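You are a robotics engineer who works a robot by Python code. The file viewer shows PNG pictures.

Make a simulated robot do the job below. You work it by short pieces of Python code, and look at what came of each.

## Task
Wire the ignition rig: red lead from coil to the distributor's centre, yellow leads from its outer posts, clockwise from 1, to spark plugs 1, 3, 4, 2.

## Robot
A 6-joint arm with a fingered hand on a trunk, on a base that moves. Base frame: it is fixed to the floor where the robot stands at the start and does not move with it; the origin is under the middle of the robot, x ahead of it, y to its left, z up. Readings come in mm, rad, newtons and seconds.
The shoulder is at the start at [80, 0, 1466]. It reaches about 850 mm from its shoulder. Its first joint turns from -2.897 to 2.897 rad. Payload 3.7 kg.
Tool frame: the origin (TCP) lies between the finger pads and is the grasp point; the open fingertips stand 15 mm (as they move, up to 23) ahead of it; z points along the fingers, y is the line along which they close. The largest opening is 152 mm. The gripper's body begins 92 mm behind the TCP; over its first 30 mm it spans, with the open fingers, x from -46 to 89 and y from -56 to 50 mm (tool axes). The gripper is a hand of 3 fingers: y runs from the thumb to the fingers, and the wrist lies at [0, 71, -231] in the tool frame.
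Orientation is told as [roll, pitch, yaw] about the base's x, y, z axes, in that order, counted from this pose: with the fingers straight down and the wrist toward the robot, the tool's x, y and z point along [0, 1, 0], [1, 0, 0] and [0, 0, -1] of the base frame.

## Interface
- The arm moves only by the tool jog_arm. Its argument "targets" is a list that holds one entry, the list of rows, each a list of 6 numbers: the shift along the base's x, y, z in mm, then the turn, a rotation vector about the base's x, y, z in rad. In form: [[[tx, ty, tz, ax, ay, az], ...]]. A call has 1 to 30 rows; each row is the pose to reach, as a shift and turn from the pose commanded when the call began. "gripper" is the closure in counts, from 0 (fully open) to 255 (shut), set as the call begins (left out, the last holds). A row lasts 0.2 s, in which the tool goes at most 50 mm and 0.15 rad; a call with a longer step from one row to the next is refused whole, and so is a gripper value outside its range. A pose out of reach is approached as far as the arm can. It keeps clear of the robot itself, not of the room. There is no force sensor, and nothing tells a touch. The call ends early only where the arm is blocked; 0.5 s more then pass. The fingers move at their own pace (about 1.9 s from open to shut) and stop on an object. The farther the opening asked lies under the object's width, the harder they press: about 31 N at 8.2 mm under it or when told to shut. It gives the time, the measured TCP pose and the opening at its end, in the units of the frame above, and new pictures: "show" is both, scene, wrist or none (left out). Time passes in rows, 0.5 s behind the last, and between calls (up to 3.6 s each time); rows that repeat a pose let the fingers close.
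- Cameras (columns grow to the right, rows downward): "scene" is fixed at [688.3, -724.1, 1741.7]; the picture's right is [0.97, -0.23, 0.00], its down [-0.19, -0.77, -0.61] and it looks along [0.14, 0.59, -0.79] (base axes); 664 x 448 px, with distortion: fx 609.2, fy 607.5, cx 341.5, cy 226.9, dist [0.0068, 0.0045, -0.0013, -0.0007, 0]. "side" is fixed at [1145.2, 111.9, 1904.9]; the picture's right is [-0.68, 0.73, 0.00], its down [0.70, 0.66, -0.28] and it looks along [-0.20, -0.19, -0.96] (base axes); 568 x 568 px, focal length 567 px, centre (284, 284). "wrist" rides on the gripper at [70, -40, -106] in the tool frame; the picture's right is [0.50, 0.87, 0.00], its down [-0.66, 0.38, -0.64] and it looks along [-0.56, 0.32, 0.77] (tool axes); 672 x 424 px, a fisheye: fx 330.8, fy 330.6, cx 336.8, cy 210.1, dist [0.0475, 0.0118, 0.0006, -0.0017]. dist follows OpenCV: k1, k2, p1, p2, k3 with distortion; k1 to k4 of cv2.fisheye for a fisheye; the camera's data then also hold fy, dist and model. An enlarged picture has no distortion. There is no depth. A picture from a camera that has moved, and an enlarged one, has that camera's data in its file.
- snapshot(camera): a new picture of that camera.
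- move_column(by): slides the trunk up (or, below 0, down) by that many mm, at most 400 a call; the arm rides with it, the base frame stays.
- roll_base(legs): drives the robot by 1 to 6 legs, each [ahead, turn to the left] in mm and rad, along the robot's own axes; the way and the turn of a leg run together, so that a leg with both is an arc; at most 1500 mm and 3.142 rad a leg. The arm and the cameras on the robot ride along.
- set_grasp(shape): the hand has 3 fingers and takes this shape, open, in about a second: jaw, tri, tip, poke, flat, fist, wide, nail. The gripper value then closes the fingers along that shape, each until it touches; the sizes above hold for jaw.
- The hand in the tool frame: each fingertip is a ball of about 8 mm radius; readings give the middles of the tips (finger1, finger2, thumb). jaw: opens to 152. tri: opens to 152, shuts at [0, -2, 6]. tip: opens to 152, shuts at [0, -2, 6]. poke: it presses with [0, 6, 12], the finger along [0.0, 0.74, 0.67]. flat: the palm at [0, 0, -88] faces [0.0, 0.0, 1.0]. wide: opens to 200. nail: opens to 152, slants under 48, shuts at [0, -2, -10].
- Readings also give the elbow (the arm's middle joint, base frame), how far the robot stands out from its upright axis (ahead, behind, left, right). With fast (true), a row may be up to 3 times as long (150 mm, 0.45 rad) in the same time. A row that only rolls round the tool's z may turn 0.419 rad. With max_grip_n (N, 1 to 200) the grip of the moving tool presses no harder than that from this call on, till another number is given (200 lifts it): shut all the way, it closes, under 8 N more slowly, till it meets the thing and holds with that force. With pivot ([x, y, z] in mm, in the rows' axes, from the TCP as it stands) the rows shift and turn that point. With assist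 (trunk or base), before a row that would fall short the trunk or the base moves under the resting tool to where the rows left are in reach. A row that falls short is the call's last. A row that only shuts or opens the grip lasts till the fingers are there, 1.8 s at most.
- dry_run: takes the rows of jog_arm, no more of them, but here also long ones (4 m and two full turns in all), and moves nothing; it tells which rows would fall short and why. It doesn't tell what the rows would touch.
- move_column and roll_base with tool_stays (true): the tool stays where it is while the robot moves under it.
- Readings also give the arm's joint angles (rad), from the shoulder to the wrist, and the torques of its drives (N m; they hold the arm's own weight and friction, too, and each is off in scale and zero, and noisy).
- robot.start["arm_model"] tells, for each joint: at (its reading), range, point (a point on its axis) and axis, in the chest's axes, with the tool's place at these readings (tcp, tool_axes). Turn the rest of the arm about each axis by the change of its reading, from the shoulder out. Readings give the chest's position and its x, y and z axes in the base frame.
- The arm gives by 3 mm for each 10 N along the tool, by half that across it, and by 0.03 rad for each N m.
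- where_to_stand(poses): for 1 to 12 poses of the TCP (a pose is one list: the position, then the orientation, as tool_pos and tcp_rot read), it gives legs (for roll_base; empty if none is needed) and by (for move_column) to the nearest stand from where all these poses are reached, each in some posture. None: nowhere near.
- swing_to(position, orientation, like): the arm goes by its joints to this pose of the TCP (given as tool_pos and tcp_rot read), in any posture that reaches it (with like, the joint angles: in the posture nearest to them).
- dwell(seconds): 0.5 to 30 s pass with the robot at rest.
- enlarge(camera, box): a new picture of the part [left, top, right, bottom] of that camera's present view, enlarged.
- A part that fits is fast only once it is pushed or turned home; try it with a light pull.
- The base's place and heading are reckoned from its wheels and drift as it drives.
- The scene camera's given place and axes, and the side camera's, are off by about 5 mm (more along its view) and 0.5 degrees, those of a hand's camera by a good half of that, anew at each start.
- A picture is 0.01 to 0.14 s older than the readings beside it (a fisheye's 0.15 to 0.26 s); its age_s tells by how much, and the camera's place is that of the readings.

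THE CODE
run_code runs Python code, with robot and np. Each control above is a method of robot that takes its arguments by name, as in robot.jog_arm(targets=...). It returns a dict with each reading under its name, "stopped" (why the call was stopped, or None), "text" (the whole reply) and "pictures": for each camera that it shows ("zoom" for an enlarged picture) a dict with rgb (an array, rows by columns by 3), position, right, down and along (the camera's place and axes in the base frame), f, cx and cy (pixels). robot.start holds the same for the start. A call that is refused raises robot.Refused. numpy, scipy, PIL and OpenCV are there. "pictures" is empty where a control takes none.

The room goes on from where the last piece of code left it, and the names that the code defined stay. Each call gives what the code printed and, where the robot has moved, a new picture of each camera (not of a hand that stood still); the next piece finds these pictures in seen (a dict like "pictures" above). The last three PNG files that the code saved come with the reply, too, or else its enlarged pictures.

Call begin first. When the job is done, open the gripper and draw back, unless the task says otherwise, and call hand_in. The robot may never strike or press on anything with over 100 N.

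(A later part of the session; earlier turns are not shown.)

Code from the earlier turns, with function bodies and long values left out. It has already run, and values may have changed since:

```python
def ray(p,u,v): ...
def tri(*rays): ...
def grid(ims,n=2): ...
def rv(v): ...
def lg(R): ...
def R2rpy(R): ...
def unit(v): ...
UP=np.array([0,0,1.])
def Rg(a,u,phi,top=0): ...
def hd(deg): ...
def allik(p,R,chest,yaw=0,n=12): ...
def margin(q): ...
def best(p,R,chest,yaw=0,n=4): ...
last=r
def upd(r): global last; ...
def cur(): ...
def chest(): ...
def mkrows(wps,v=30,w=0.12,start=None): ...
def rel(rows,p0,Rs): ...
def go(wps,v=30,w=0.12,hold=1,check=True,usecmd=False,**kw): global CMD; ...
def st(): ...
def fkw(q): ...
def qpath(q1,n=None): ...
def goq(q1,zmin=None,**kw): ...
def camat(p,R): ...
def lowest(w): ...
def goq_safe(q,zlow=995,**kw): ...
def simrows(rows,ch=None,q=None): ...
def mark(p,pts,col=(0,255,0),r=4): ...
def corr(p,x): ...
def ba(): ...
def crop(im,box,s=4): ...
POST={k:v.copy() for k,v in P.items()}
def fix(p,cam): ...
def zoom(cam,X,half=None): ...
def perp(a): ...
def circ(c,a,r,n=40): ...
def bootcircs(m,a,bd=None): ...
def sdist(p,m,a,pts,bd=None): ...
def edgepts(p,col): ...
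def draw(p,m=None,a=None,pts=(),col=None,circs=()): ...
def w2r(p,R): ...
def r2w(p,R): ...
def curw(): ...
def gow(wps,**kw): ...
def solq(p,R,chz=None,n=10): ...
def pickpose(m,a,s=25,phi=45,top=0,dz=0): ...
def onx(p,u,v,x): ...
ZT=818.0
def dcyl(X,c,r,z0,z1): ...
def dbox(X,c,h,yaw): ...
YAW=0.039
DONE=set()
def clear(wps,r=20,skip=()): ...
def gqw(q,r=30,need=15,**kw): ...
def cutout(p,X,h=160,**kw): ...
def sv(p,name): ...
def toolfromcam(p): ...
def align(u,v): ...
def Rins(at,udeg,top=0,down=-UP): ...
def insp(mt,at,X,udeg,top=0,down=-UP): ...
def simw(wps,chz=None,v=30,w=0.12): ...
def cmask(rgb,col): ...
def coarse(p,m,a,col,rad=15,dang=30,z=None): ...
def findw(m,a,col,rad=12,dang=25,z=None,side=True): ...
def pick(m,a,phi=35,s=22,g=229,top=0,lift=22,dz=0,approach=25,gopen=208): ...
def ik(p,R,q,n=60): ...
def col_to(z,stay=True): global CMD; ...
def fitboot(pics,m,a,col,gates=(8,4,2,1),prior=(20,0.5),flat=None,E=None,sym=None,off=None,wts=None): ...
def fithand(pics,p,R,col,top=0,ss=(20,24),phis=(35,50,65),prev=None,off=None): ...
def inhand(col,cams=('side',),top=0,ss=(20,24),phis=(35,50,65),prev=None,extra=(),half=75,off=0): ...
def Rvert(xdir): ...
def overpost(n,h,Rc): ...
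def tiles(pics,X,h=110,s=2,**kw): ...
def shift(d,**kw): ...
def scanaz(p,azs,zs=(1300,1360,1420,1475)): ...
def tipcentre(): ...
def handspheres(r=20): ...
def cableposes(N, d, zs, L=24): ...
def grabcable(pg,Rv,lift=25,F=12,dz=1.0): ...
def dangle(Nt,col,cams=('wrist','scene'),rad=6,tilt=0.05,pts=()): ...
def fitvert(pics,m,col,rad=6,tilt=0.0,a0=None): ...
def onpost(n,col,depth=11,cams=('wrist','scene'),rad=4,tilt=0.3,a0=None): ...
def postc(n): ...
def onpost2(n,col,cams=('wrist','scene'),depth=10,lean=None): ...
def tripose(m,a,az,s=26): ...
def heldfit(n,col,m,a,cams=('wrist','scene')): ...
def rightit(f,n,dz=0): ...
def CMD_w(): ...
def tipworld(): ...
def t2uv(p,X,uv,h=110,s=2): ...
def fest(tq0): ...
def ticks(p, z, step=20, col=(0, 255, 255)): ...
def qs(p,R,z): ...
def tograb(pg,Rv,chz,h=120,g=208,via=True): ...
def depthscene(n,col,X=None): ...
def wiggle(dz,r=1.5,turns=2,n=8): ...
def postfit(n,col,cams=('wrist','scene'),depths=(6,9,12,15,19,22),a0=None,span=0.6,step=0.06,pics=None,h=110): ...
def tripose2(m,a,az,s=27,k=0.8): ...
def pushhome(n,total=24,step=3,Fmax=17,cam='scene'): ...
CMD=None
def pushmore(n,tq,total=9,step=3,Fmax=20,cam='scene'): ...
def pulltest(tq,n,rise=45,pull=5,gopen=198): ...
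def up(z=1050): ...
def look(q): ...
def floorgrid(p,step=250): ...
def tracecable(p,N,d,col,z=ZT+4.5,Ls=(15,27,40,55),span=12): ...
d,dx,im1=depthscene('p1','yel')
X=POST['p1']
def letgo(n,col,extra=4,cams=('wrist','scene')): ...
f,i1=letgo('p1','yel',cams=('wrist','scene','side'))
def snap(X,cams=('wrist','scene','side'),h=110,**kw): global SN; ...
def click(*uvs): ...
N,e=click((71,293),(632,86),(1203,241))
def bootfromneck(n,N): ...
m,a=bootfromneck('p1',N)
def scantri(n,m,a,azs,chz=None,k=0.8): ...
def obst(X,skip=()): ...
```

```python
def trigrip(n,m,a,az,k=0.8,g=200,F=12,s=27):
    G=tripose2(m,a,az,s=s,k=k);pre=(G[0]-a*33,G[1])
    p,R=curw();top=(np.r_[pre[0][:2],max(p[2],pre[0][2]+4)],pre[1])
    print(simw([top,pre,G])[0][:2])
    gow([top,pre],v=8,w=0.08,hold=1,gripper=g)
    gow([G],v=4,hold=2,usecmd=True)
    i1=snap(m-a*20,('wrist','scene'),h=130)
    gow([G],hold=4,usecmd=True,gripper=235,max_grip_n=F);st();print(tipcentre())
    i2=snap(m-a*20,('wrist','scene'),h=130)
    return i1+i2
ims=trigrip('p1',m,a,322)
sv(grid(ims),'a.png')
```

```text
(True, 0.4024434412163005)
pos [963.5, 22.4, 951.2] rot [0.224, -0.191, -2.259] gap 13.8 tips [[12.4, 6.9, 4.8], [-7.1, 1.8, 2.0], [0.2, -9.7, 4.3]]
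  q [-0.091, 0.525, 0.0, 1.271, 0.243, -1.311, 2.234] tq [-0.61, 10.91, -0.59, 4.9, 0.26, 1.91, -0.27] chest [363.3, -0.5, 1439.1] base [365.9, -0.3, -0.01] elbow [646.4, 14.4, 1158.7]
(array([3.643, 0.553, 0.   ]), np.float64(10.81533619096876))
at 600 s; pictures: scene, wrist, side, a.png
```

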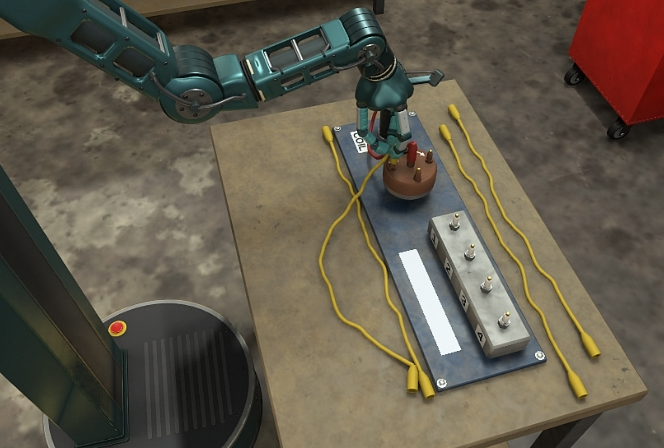

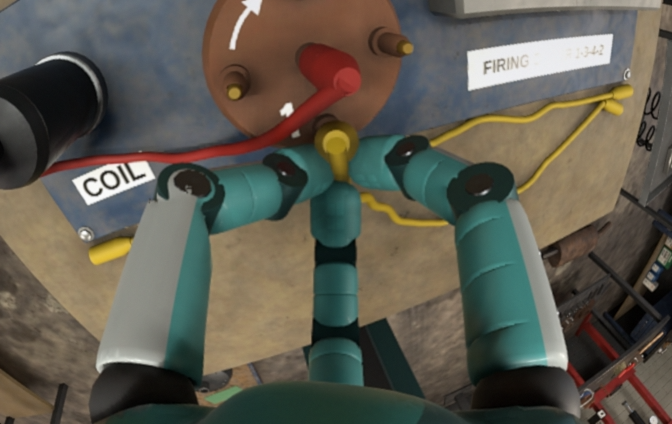

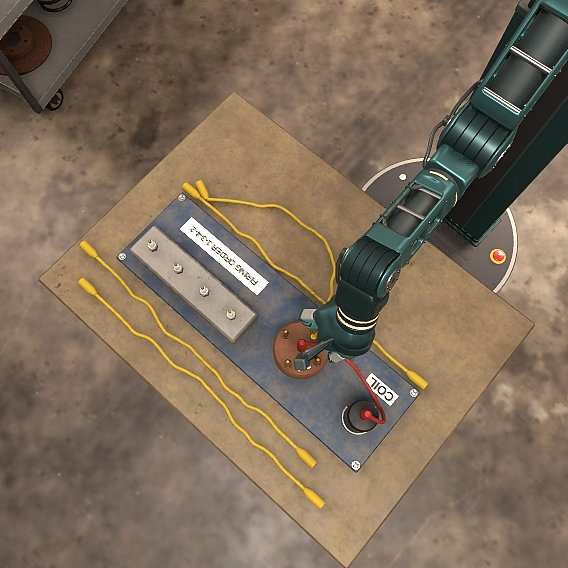

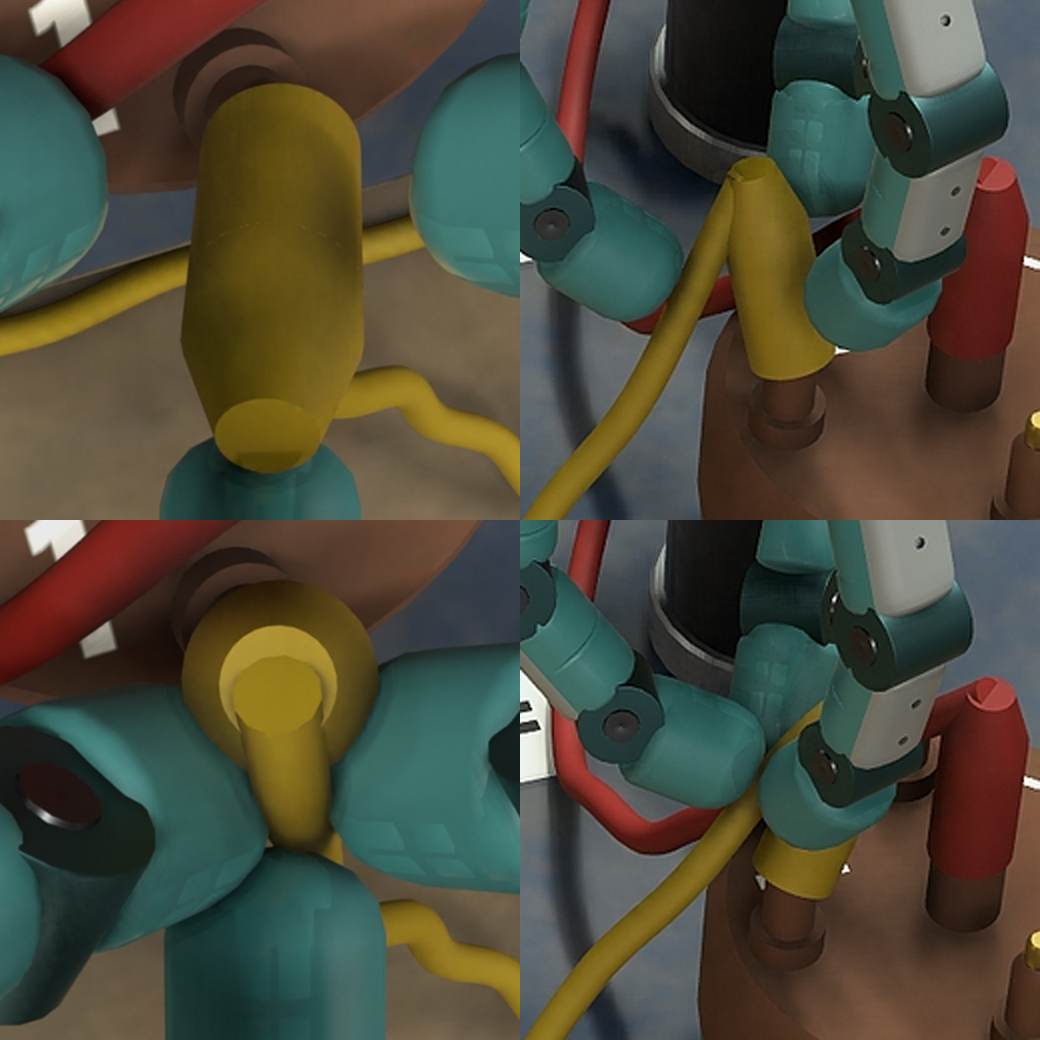

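```python
import inspect
st()
print(curw())
X=POST['p1']+UP*15
ims=snap(X,h=130)
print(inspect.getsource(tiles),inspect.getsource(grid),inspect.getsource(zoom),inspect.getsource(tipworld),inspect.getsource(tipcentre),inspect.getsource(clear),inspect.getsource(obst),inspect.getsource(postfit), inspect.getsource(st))
sv(np.hstack(ims),'a.png')
print(tipworld())
```

```text
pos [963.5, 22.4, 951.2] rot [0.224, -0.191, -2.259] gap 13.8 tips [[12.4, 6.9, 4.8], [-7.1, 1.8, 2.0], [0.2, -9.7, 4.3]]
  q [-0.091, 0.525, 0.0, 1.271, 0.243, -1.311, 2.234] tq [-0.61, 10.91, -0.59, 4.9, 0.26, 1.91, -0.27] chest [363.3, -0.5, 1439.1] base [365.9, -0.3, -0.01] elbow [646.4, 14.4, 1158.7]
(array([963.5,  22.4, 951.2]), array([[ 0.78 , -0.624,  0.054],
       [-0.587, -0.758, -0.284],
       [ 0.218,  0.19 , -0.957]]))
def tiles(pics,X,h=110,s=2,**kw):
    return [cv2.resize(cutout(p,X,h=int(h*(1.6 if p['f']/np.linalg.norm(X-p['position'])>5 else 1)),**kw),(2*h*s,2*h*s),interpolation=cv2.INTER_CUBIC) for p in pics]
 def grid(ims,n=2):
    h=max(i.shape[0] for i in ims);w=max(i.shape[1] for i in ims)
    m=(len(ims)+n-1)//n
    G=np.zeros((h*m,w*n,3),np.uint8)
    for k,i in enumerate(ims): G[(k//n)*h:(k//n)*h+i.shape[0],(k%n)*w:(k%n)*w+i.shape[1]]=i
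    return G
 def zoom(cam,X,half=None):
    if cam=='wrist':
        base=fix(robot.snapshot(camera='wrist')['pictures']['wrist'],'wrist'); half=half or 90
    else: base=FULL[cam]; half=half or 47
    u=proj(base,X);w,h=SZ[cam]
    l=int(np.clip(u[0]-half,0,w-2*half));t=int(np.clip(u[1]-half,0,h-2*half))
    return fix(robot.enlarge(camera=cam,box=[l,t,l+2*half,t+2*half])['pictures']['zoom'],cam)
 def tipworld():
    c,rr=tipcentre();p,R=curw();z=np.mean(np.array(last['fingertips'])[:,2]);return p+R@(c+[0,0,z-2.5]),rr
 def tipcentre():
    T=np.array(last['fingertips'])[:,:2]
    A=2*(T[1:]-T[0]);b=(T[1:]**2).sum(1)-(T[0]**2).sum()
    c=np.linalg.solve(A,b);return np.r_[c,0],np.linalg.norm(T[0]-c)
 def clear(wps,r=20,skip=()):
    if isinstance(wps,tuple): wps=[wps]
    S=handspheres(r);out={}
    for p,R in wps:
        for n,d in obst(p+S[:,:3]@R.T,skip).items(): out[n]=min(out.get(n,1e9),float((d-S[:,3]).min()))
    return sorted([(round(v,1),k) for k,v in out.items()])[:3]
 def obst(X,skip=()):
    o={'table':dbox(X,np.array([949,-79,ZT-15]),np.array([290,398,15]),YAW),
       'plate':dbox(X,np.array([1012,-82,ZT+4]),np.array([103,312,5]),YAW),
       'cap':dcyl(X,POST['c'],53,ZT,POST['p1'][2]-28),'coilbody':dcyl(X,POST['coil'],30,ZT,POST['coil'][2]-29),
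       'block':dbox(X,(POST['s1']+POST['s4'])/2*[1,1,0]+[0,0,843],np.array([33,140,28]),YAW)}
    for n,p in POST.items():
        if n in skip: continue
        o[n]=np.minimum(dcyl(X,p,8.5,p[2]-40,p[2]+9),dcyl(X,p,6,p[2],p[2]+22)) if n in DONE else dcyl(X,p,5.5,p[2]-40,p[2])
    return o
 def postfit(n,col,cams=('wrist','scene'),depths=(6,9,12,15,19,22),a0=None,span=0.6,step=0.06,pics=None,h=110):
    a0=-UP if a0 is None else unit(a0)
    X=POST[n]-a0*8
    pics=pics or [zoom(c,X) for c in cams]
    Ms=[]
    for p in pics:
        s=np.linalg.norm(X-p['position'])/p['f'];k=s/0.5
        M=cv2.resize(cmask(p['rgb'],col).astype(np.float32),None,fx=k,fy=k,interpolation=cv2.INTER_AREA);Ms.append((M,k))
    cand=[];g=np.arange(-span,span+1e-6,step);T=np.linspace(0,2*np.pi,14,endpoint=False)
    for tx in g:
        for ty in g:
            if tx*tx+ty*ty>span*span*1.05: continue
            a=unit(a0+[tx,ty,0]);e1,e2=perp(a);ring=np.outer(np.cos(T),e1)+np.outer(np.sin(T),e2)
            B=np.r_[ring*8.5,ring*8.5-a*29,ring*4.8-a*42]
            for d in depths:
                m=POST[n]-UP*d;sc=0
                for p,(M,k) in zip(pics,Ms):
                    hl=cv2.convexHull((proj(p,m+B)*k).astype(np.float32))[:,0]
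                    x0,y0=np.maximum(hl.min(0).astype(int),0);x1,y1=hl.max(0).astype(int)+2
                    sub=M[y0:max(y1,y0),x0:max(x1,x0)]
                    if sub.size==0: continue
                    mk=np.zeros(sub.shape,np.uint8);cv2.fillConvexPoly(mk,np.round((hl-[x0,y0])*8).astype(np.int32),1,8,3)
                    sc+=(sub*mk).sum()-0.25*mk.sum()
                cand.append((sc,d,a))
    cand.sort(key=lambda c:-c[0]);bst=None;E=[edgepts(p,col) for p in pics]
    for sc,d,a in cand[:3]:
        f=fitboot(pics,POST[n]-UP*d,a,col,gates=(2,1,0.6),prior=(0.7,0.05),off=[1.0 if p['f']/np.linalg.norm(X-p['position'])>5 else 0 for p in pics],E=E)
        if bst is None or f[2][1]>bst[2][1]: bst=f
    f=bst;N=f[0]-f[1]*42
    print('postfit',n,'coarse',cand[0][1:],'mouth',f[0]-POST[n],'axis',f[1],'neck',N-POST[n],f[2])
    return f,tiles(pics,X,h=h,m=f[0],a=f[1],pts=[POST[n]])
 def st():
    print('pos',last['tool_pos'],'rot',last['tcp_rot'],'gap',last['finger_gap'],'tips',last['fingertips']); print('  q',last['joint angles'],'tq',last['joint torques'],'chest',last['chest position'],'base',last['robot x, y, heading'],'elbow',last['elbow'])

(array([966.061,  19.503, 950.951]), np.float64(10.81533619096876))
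at 600 s; pictures: a.png
```

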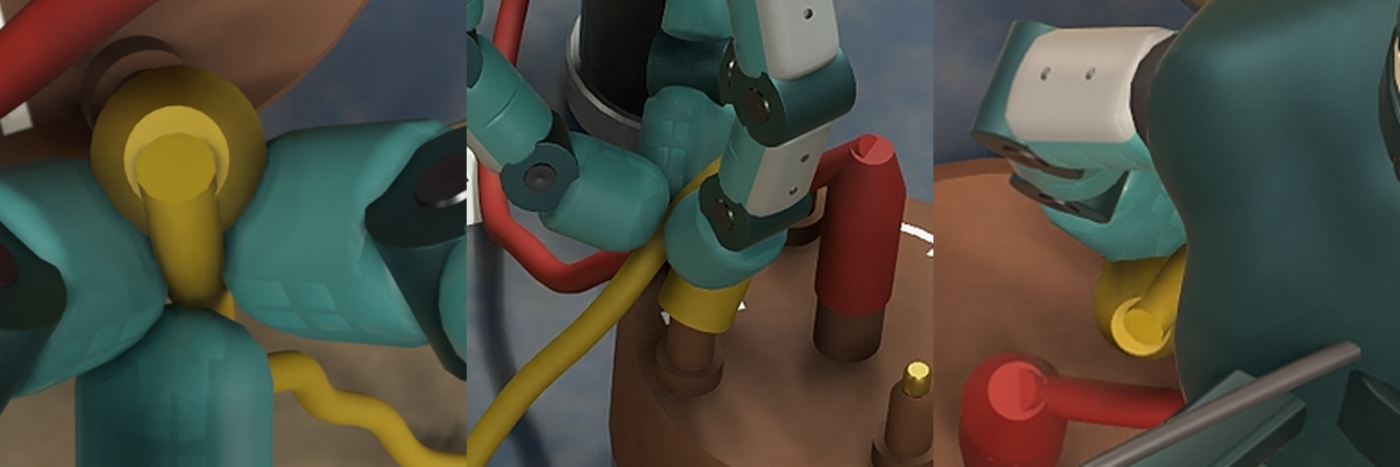

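```python
k=1560/1400
print(click((177*k,160*k),None,(1147*k,325*k)))
shift([0,0,0],gripper=222,hold=4);st()
i1=snap(X,h=110)
shift([0,0,0],gripper=205,hold=6);st()
i2=snap(X,h=110)
sv(grid(i1+i2,3),'a.png')
```

```text
(array([984.476,  21.069, 955.136]), [0.8, 0.8])
pos [966.2, 22.8, 948.9] rot [0.224, -0.194, -2.255] gap 19.7 tips [[16.2, 8.7, 6.0], [-15.4, 9.0, 5.8], [-0.3, -18.0, 5.7]]
  q [-0.089, 0.525, 0.0, 1.264, 0.246, -1.302, 2.229] tq [-0.02, 11.18, -0.54, 5.05, -0.1, 0.96, -0.04] chest [366.9, 1.0, 1438.0] base [366.0, -0.3, -0.01] elbow [646.4, 14.4, 1158.7]
pos [966.3, 22.9, 948.9] rot [0.224, -0.194, -2.255] gap 28.8 tips [[20.2, 12.5, 6.2], [-20.7, 11.3, 5.6], [-0.2, -23.4, 5.7]]
  q [-0.089, 0.525, 0.0, 1.264, 0.246, -1.302, 2.229] tq [0.21, 11.05, -0.5, 5.25, -0.12, 0.8, 0.02] chest [366.9, 1.0, 1438.0] base [365.9, -0.3, -0.01] elbow [646.4, 14.4, 1158.7]
at 604 s; pictures: scene, wrist, side, a.png
```

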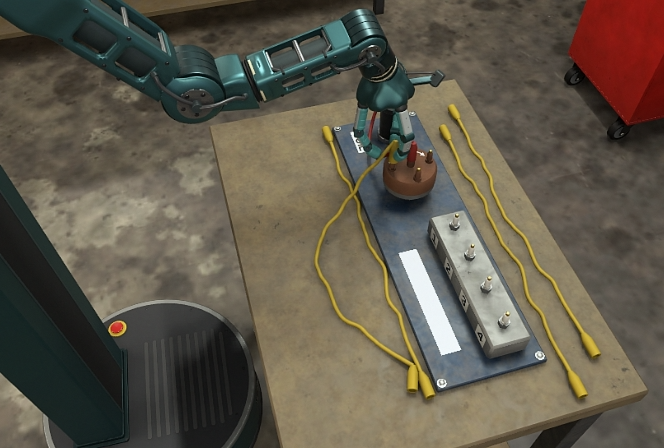

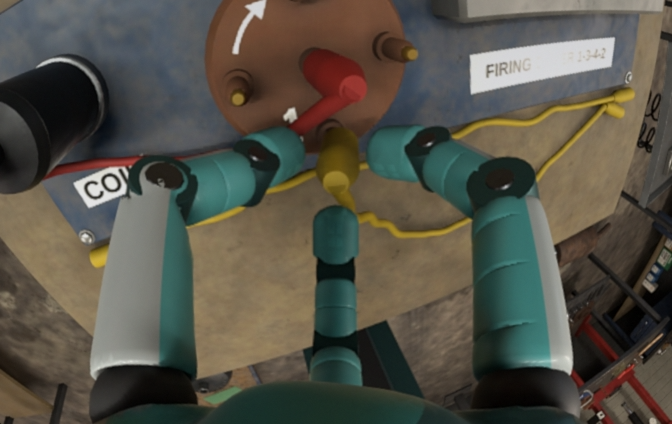

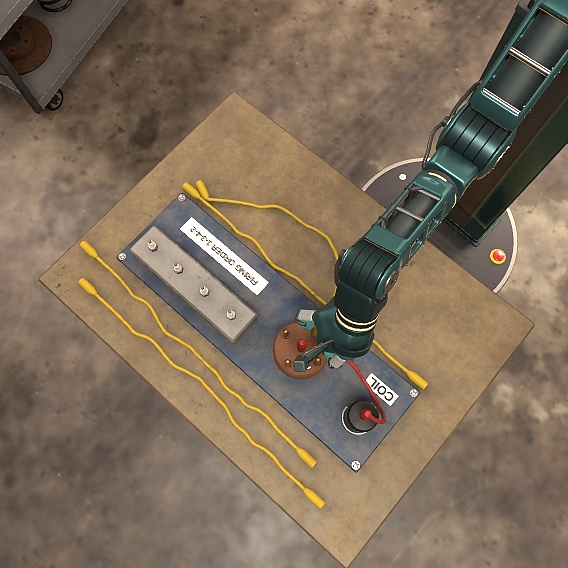

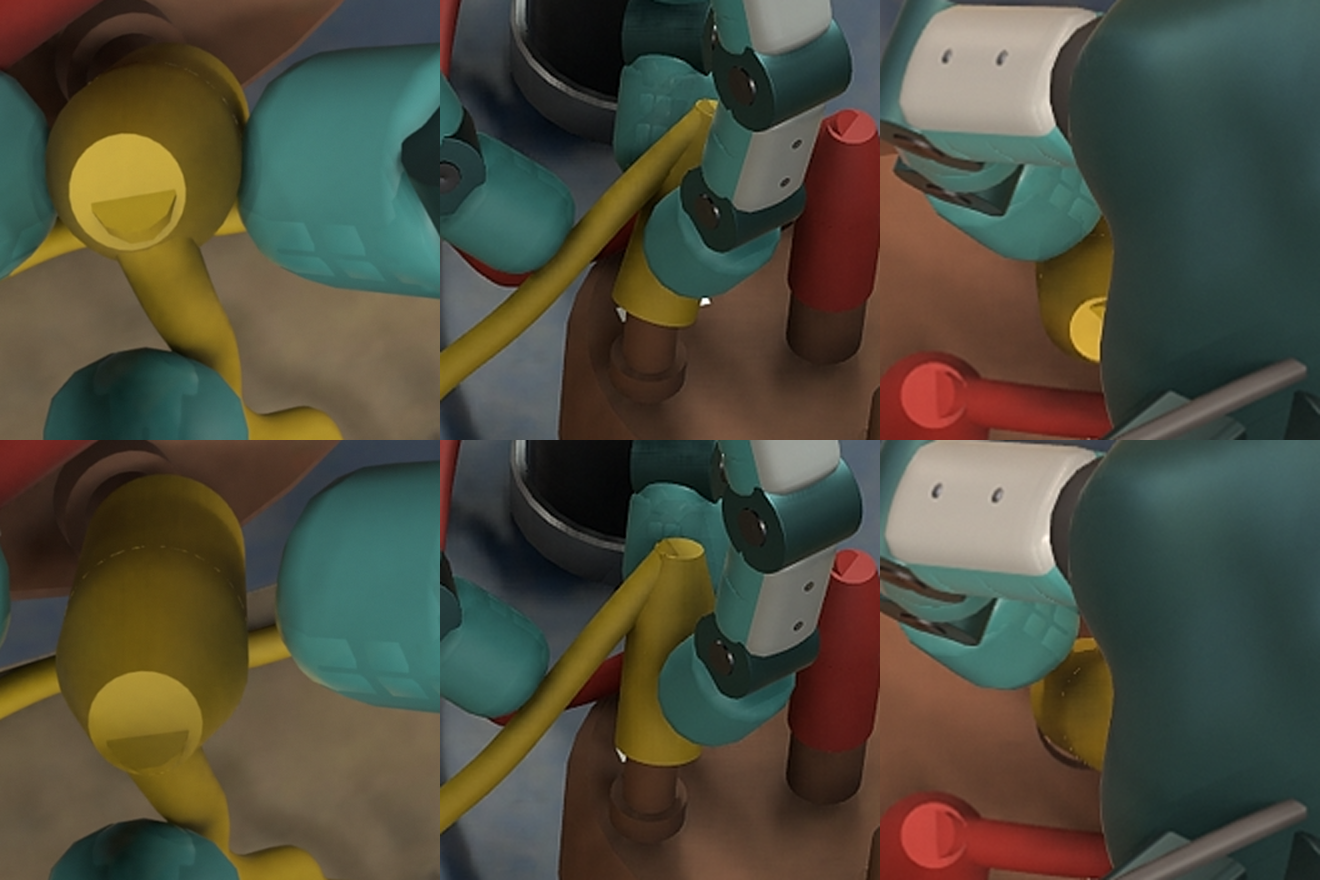

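```python
N,res=click((146,282),(242,109),None);print(N,res)
m,a=bootfromneck('p1',N);print(m-POST['p1'],a)
C,res=click((215,390),(120,275),None);print(C,res, np.degrees(np.arctan2(*(C-N)[[1,0]])))
scantri('p1',m,a,[295,300,305,310,315,322],chz=chest()[0][2])
pics=SN[0]
sv(np.hstack(tiles(pics,X,h=110,m=m,a=a,pts=[POST['p1']])),'a.png')
```

```text
[975.77   24.502 961.165] [0.1, 0.1]
[ 0.     0.    -6.964] [-0.156 -0.275 -0.949]
[947.245  12.947 936.64 ] [2.7, 2.7] -157.94686051640642
295 grip [(0.2, 'c'), (11.6, 'p2')] end [(-4.7, 'c'), (18.0, 'cap')] open [(-5.3, 'c')] [(0.27, 2.74)] [(0.44, 2.56)]
300 grip [(2.3, 'c'), (10.3, 'p2')] end [(-1.9, 'c'), (18.1, 'cap')] open [(-2.7, 'c')] [(0.36, 2.64)] [(0.55, 2.45)]
305 grip [(4.5, 'c'), (9.4, 'p2')] end [(0.3, 'c'), (17.8, 'p2')] open [(0.1, 'c')] [(0.46, 2.54)] [(0.66, 2.34)]
310 grip [(6.6, 'c'), (8.7, 'p2')] end [(2.7, 'c'), (17.3, 'p2')] open [(2.7, 'c')] [(0.55, 2.45)] [(0.76, 2.24)]
315 grip [(8.5, 'p2'), (8.7, 'c')] end [(5.0, 'c'), (17.1, 'p2')] open [(5.4, 'c')] [(0.64, 2.36)] [(0.83, 2.15)]
322 grip [(8.7, 'c'), (8.7, 'p2')] end [(8.4, 'c'), (17.2, 'p2')] open [(9.0, 'c')] [(0.66, 2.23)] [(0.77, 2.01)]
at 604 s; pictures: a.png
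```

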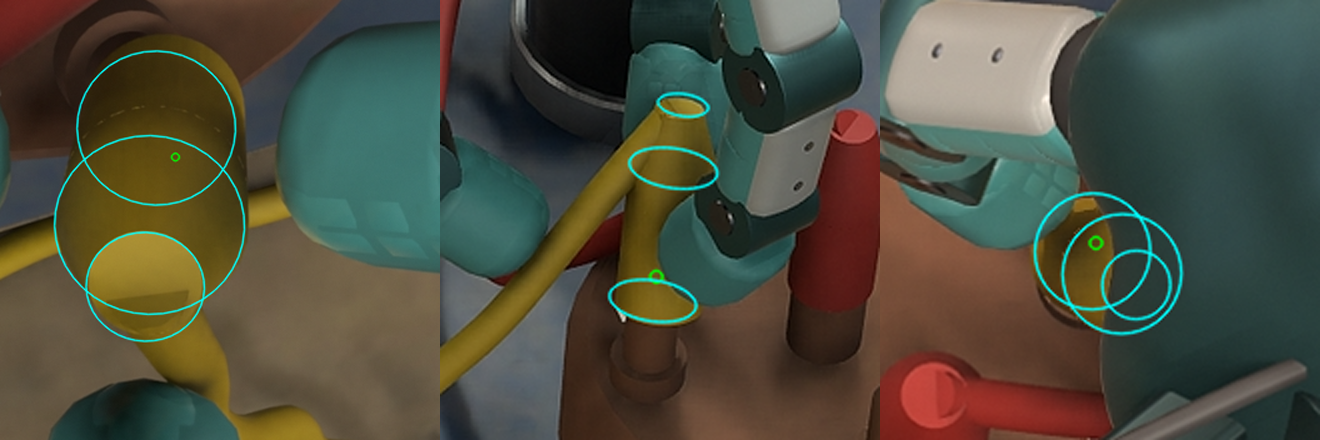

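```python
def cabclear(G,N,C,r=17):
    S=handspheres(r);P=G[0]+S[:,:3]@G[1].T
    L=np.array([N+(C-N)*t for t in np.linspace(0,1.5,30)])
    d=np.linalg.norm(P[:,None]-L[None],axis=2)-S[:,3:4]-3.5
    return round(float(d.min()),1)
for s in (22,25,27,30):
    print(s,[(az,cabclear(tripose2(m,a,az,s=s),N,C)) for az in (295,300,305,310,315,322)])
```

```text
22 [(295, -0.9), (300, -2.2), (305, -3.6), (310, -5.0), (315, -6.4), (322, -8.5)]
25 [(295, -1.1), (300, -2.3), (305, -3.6), (310, -4.9), (315, -6.2), (322, -8.0)]
27 [(295, -1.1), (300, -2.2), (305, -3.4), (310, -4.6), (315, -5.8), (322, -7.4)]
30 [(295, -0.9), (300, -1.9), (305, -2.9), (310, -3.9), (315, -4.9), (322, -6.2)]
at 604 s; pictures: none, as the robot has not moved
```

```python
m=m+np.array([0.5,-1.0,0])*0.7;a=unit(m-N)
G=tripose2(m,a,305,s=26,k=0.8)
print(G[0],curw()[0],simw([G])[0][:2])
gow([G],v=2,w=0.06,hold=2,usecmd=True);st()
i1=snap(m-a*20,('wrist','scene'),h=130)
shift([0,0,0],gripper=218,hold=3);st()
i2=snap(m-a*20,('wrist','scene'),h=130)
sv(grid(i1+i2,2),'a.png')
```

```text
[973.819  20.655 949.269] [966.3  22.9 948.9] (True, 0.45674909196534896)
pos [970.1, 23.0, 951.4] rot [0.124, -0.239, -2.551] gap 30.0 tips [[20.2, 12.5, 6.2], [-19.5, 12.5, 5.3], [-0.1, -21.7, 6.1]]
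  q [-0.089, 0.649, 0.0, 1.058, 0.145, -1.257, 2.555] tq [1.23, 13.7, -0.55, 6.11, -1.01, 2.03, -0.51] chest [365.3, 0.5, 1439.3] base [365.9, -0.3, -0.01] elbow [679.5, 16.5, 1187.9]
pos [971.6, 20.4, 951.5] rot [0.132, -0.234, -2.551] gap 21.5 tips [[12.9, 8.0, 5.0], [-10.9, 6.0, 3.9], [0.0, -17.6, 4.9]]
  q [-0.089, 0.648, 0.0, 1.063, 0.141, -1.255, 2.555] tq [-0.03, 11.51, -0.47, 4.9, -0.23, 0.81, 0.0] chest [365.5, 0.3, 1439.2] base [365.9, -0.3, -0.01] elbow [679.5, 16.5, 1187.9]
at 608 s; pictures: scene, wrist, side, a.png
```

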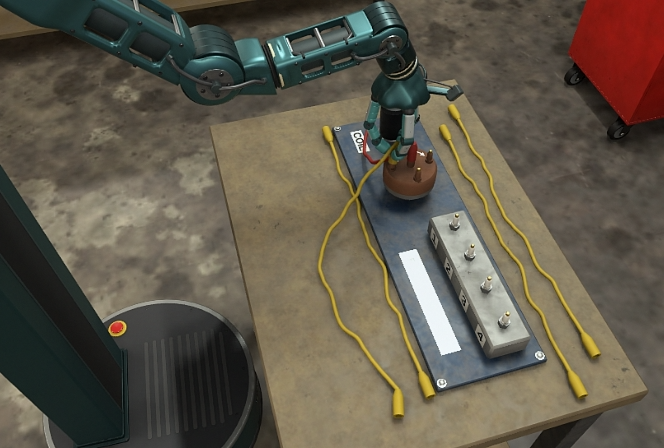

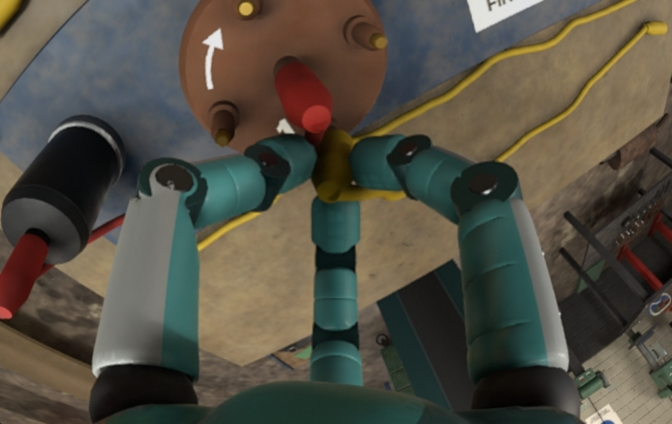

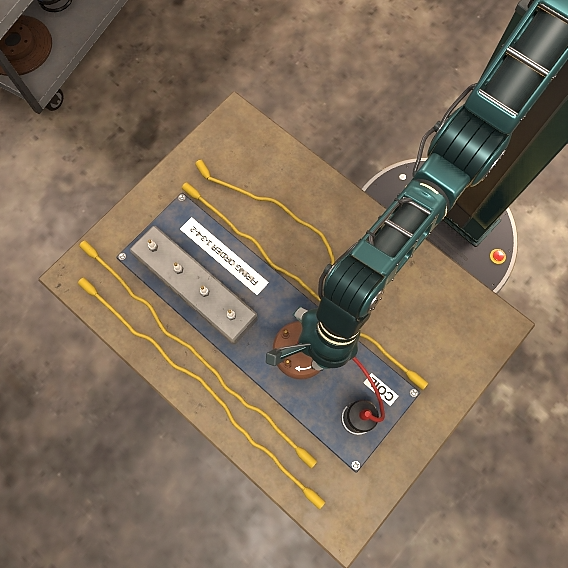

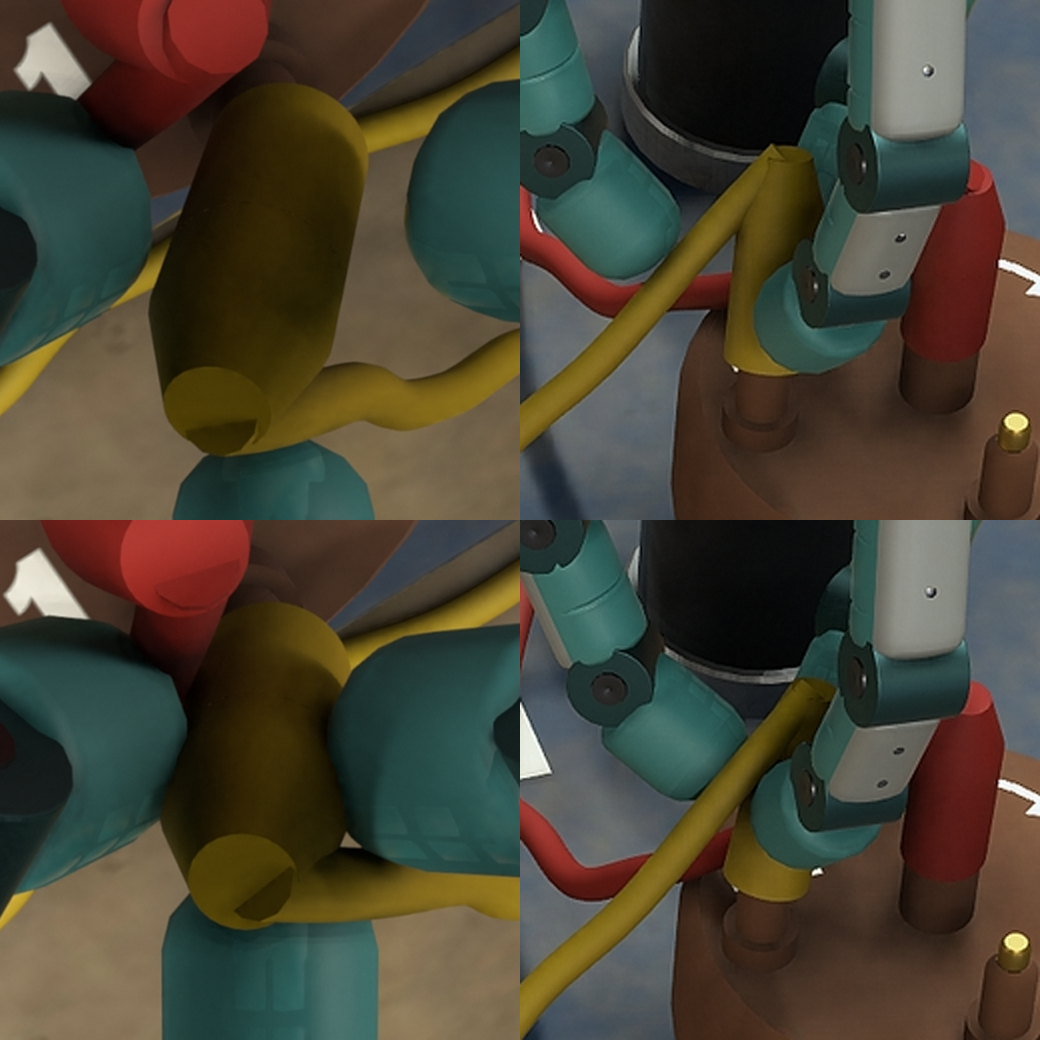

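```python
print(tipcentre())
shift([0,0,0],gripper=235,max_grip_n=12,hold=4);st();print(tipcentre(),tipworld())
i2=snap(m-a*20,h=130)
sv(grid(i2,3),'a.png')
```

```text
(array([ 1.794, -2.454,  0.   ]), np.float64(15.251888121922983))
pos [971.9, 20.6, 951.6] rot [0.132, -0.233, -2.551] gap 17.0 tips [[12.7, 7.2, 4.4], [-9.2, 4.2, 3.0], [0.1, -16.9, 6.0]]
  q [-0.089, 0.648, 0.0, 1.063, 0.141, -1.255, 2.555] tq [0.2, 11.13, -0.6, 4.49, -0.21, 0.52, 0.09] chest [365.6, 0.3, 1439.2] base [365.9, -0.3, -0.01] elbow [679.5, 16.5, 1187.9]
(array([ 2.948, -3.045,  0.   ]), np.float64(14.144478383708144)) (array([975.833,  19.407, 949.378]), np.float64(14.144478383708144))
at 609 s; pictures: scene, wrist, side, a.png
```

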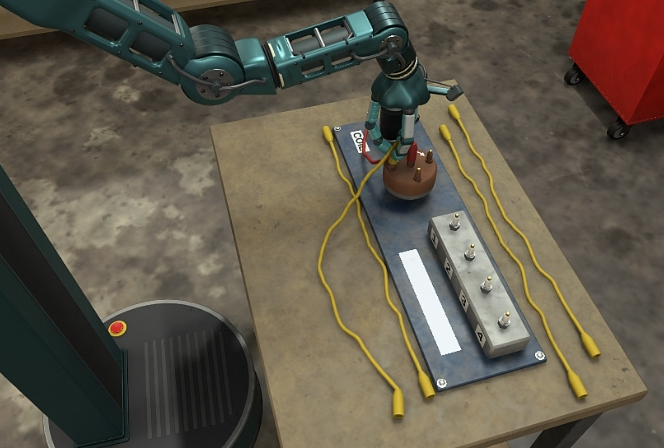

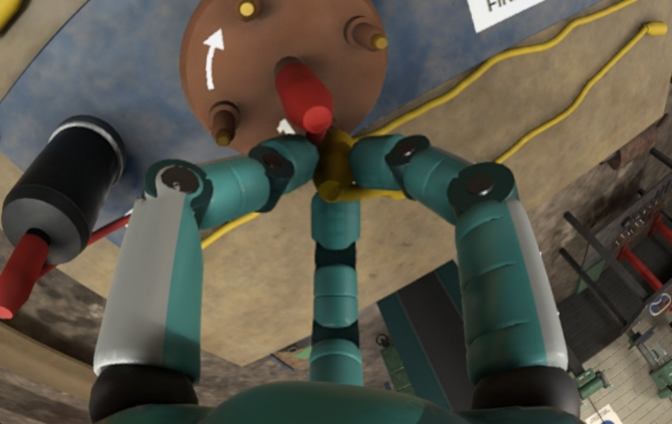

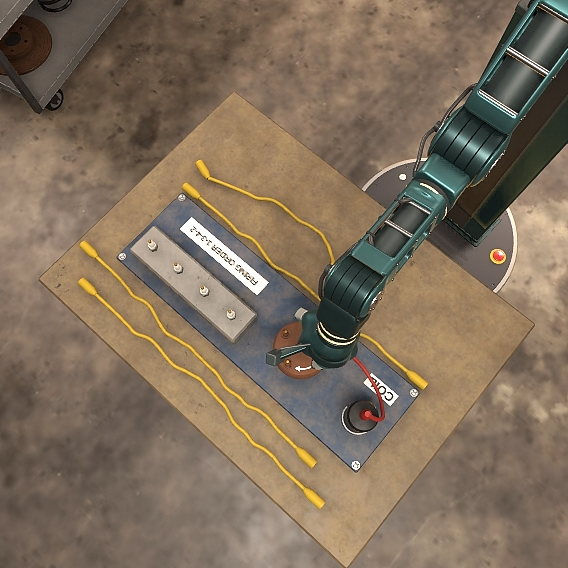

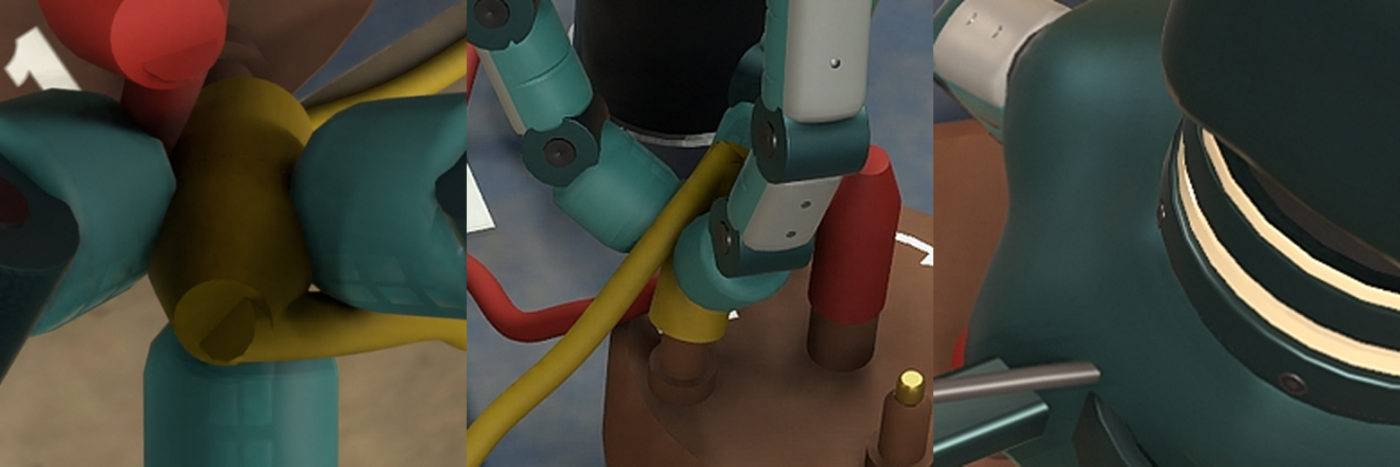

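```python
tw,rr=tipworld()
piv=POST['p1']-UP*4
a=unit(piv-tw);m=piv+a*3
p,R=CMD_w();print(a,R[:,2])
# end pose: tool vertical, tip centre over the post
c,_=tipcentre()
pa,Ra=curw();off=pa-p
Rend=align(R[:,2],-UP)@R
L=np.linalg.norm(tw-piv)
ctool=Ra.T@(tw-pa)
pend=piv+UP*L-Rend@ctool
wp=[]
for s in np.linspace(0,1,9)[1:]:
    Rs=rv(lg(Rend@R.T)*s)@R;t=piv+rv(lg(align(a,-UP))*s)@(tw-piv)
    wp.append((t-Rs@ctool-off*(1-s),Rs))
print(pend,simw(wp)[0][:2],clear([wp[-1]],15,skip=('p1',)))
gow(wp,v=1.5,w=0.04,usecmd=True,hold=2);st();print(tipcentre(),tipworld())
i2=snap(POST['p1']+UP*12,h=130,pts=[POST['p1']])
sv(grid(i2,3),'a.png')
```

```text
[-0.25  -0.241 -0.938] [-0.119 -0.234 -0.965]
[965.094  13.76  952.972] (True, 0.4681786621074102) [(7.5, 'c'), (28.4, 'p2'), (34.5, 'p4')]
pos [965.5, 13.0, 955.0] rot [0.001, 0.002, -2.532] gap 15.6 tips [[13.0, 7.4, 6.0], [-8.8, 3.8, 3.9], [0.1, -16.9, 6.0]]
  q [0.045, 0.513, 0.0, 1.292, 0.435, -1.248, 2.454] tq [0.45, 10.49, -0.42, 4.42, -0.07, 0.34, 0.15] chest [365.9, -0.0, 1439.2] base [365.9, -0.3, -0.01] elbow [644.1, -11.7, 1157.3]
(array([ 3.546, -3.155,  0.   ]), np.float64(14.170165775801012)) (array([970.123,  11.9  , 952.21 ]), np.float64(14.170165775801012))
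at 611 s; pictures: scene, wrist, side, a.png
```

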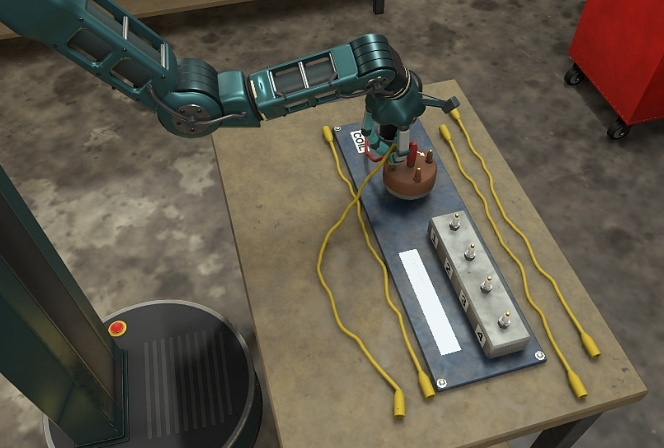

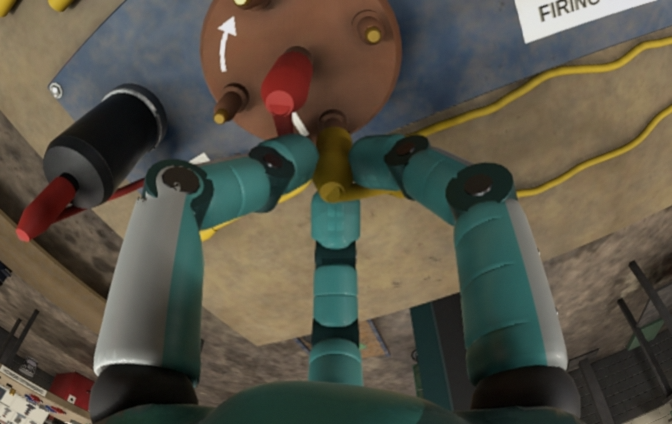

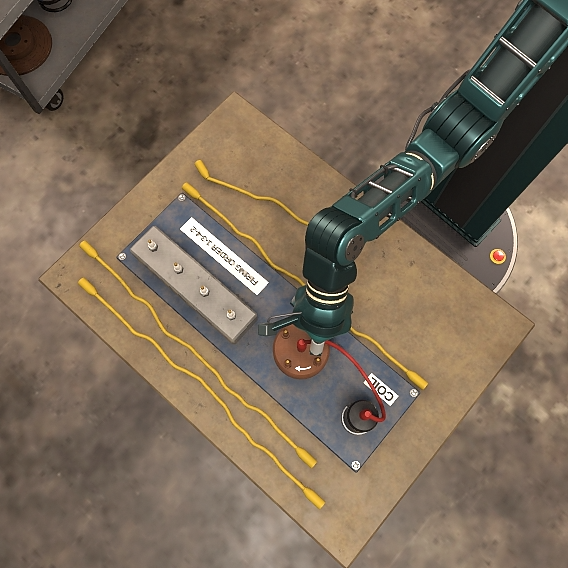

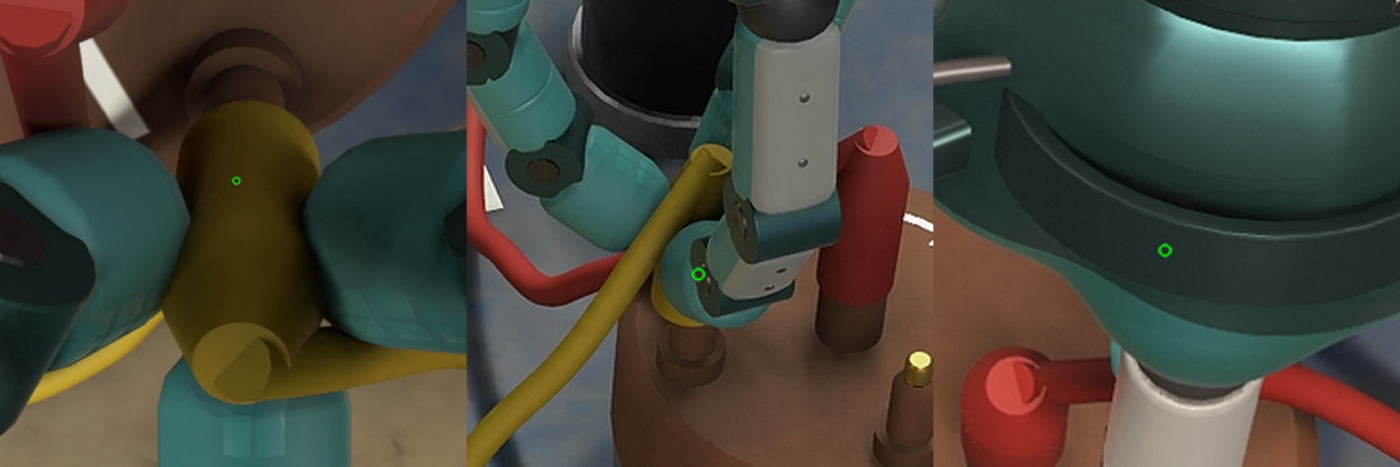

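```python
tq=np.array(last['joint torques']);z0=last['tool_pos'][2];ims=[];X=POST['p1']-UP*3
for k in range(3):
    shift([0,0,-3],v=1,hold=1)
    c,rr=tipcentre();F=fest(tq)
    print(f"cmd {CMD[0][2]-z0:.1f} act {last['tool_pos'][2]-z0:.1f} F {F:.1f} off {np.linalg.norm(c):.1f} r {rr:.1f}",last['fingertips'],tipworld()[0])
    ims+=tiles([zoom('scene',X)],X,h=100,pts=[POST['p1']-UP*23])
    if np.linalg.norm(c)>6 or F>8: break
sv(grid(ims,3),'a.png')
```

```text
cmd -5.0 act -3.5 F 1.9 off 4.4 r 14.0 [[12.0, 7.6, 6.0], [-8.5, 4.7, 3.0], [0.1, -16.9, 6.0]] [968.495  12.711 949.016]
cmd -8.0 act -5.2 F 4.1 off 4.4 r 14.0 [[12.0, 7.6, 6.0], [-8.5, 4.7, 3.0], [0.1, -16.9, 6.0]] [969.295  12.611 947.316]
cmd -11.0 act -7.6 F 3.9 off 4.0 r 14.1 [[12.0, 7.6, 6.0], [-8.4, 5.8, 2.8], [0.1, -16.9, 6.0]] [970.594  11.64  944.987]
at 615 s; pictures: scene, wrist, side, a.png
```

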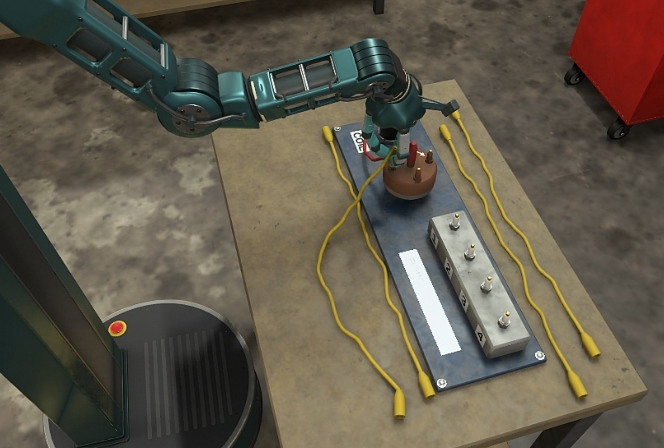

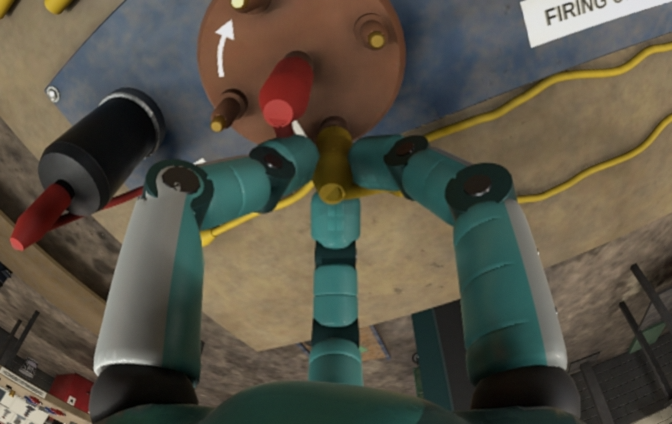

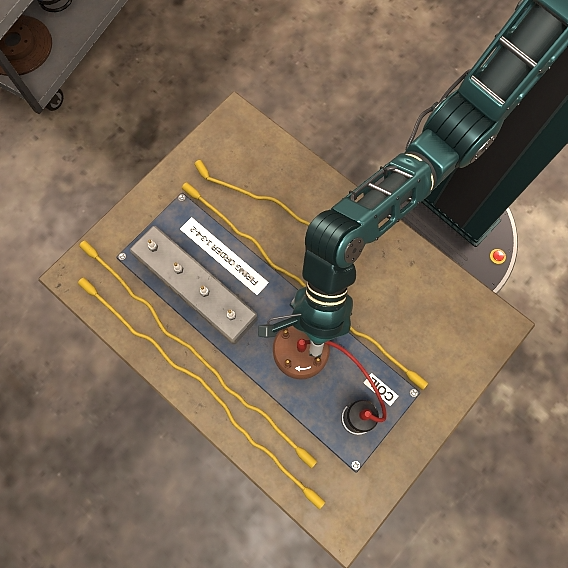

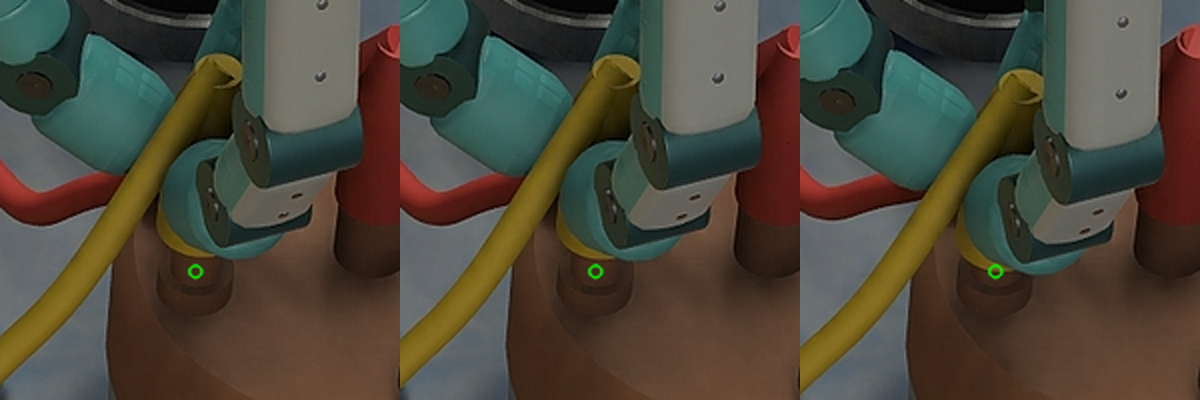

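```python
ims=pushmore('p1',tq,total=15,Fmax=16)
print(last['fingertips'],tipworld())
sv(grid(ims,3),'a.png')
```

```text
cmd -6.4 act -0.6 F 5.9 off 4.0 r 14.1
cmd -9.4 act -4.0 F 7.2 off 3.7 r 13.9
cmd -12.4 act -4.1 F 9.6 off 3.7 r 13.9
cmd -15.4 act -6.3 F 11.5 off 3.7 r 13.9
cmd -18.4 act -9.9 F 10.6 off 3.7 r 13.9
[[13.2, 6.8, 5.5], [-8.4, 5.8, 2.8], [-0.2, -16.0, 6.1]] (array([969.929,  13.186, 935.254]), np.float64(13.900656708451503))
at 619 s; pictures: scene, wrist, side, a.png
```

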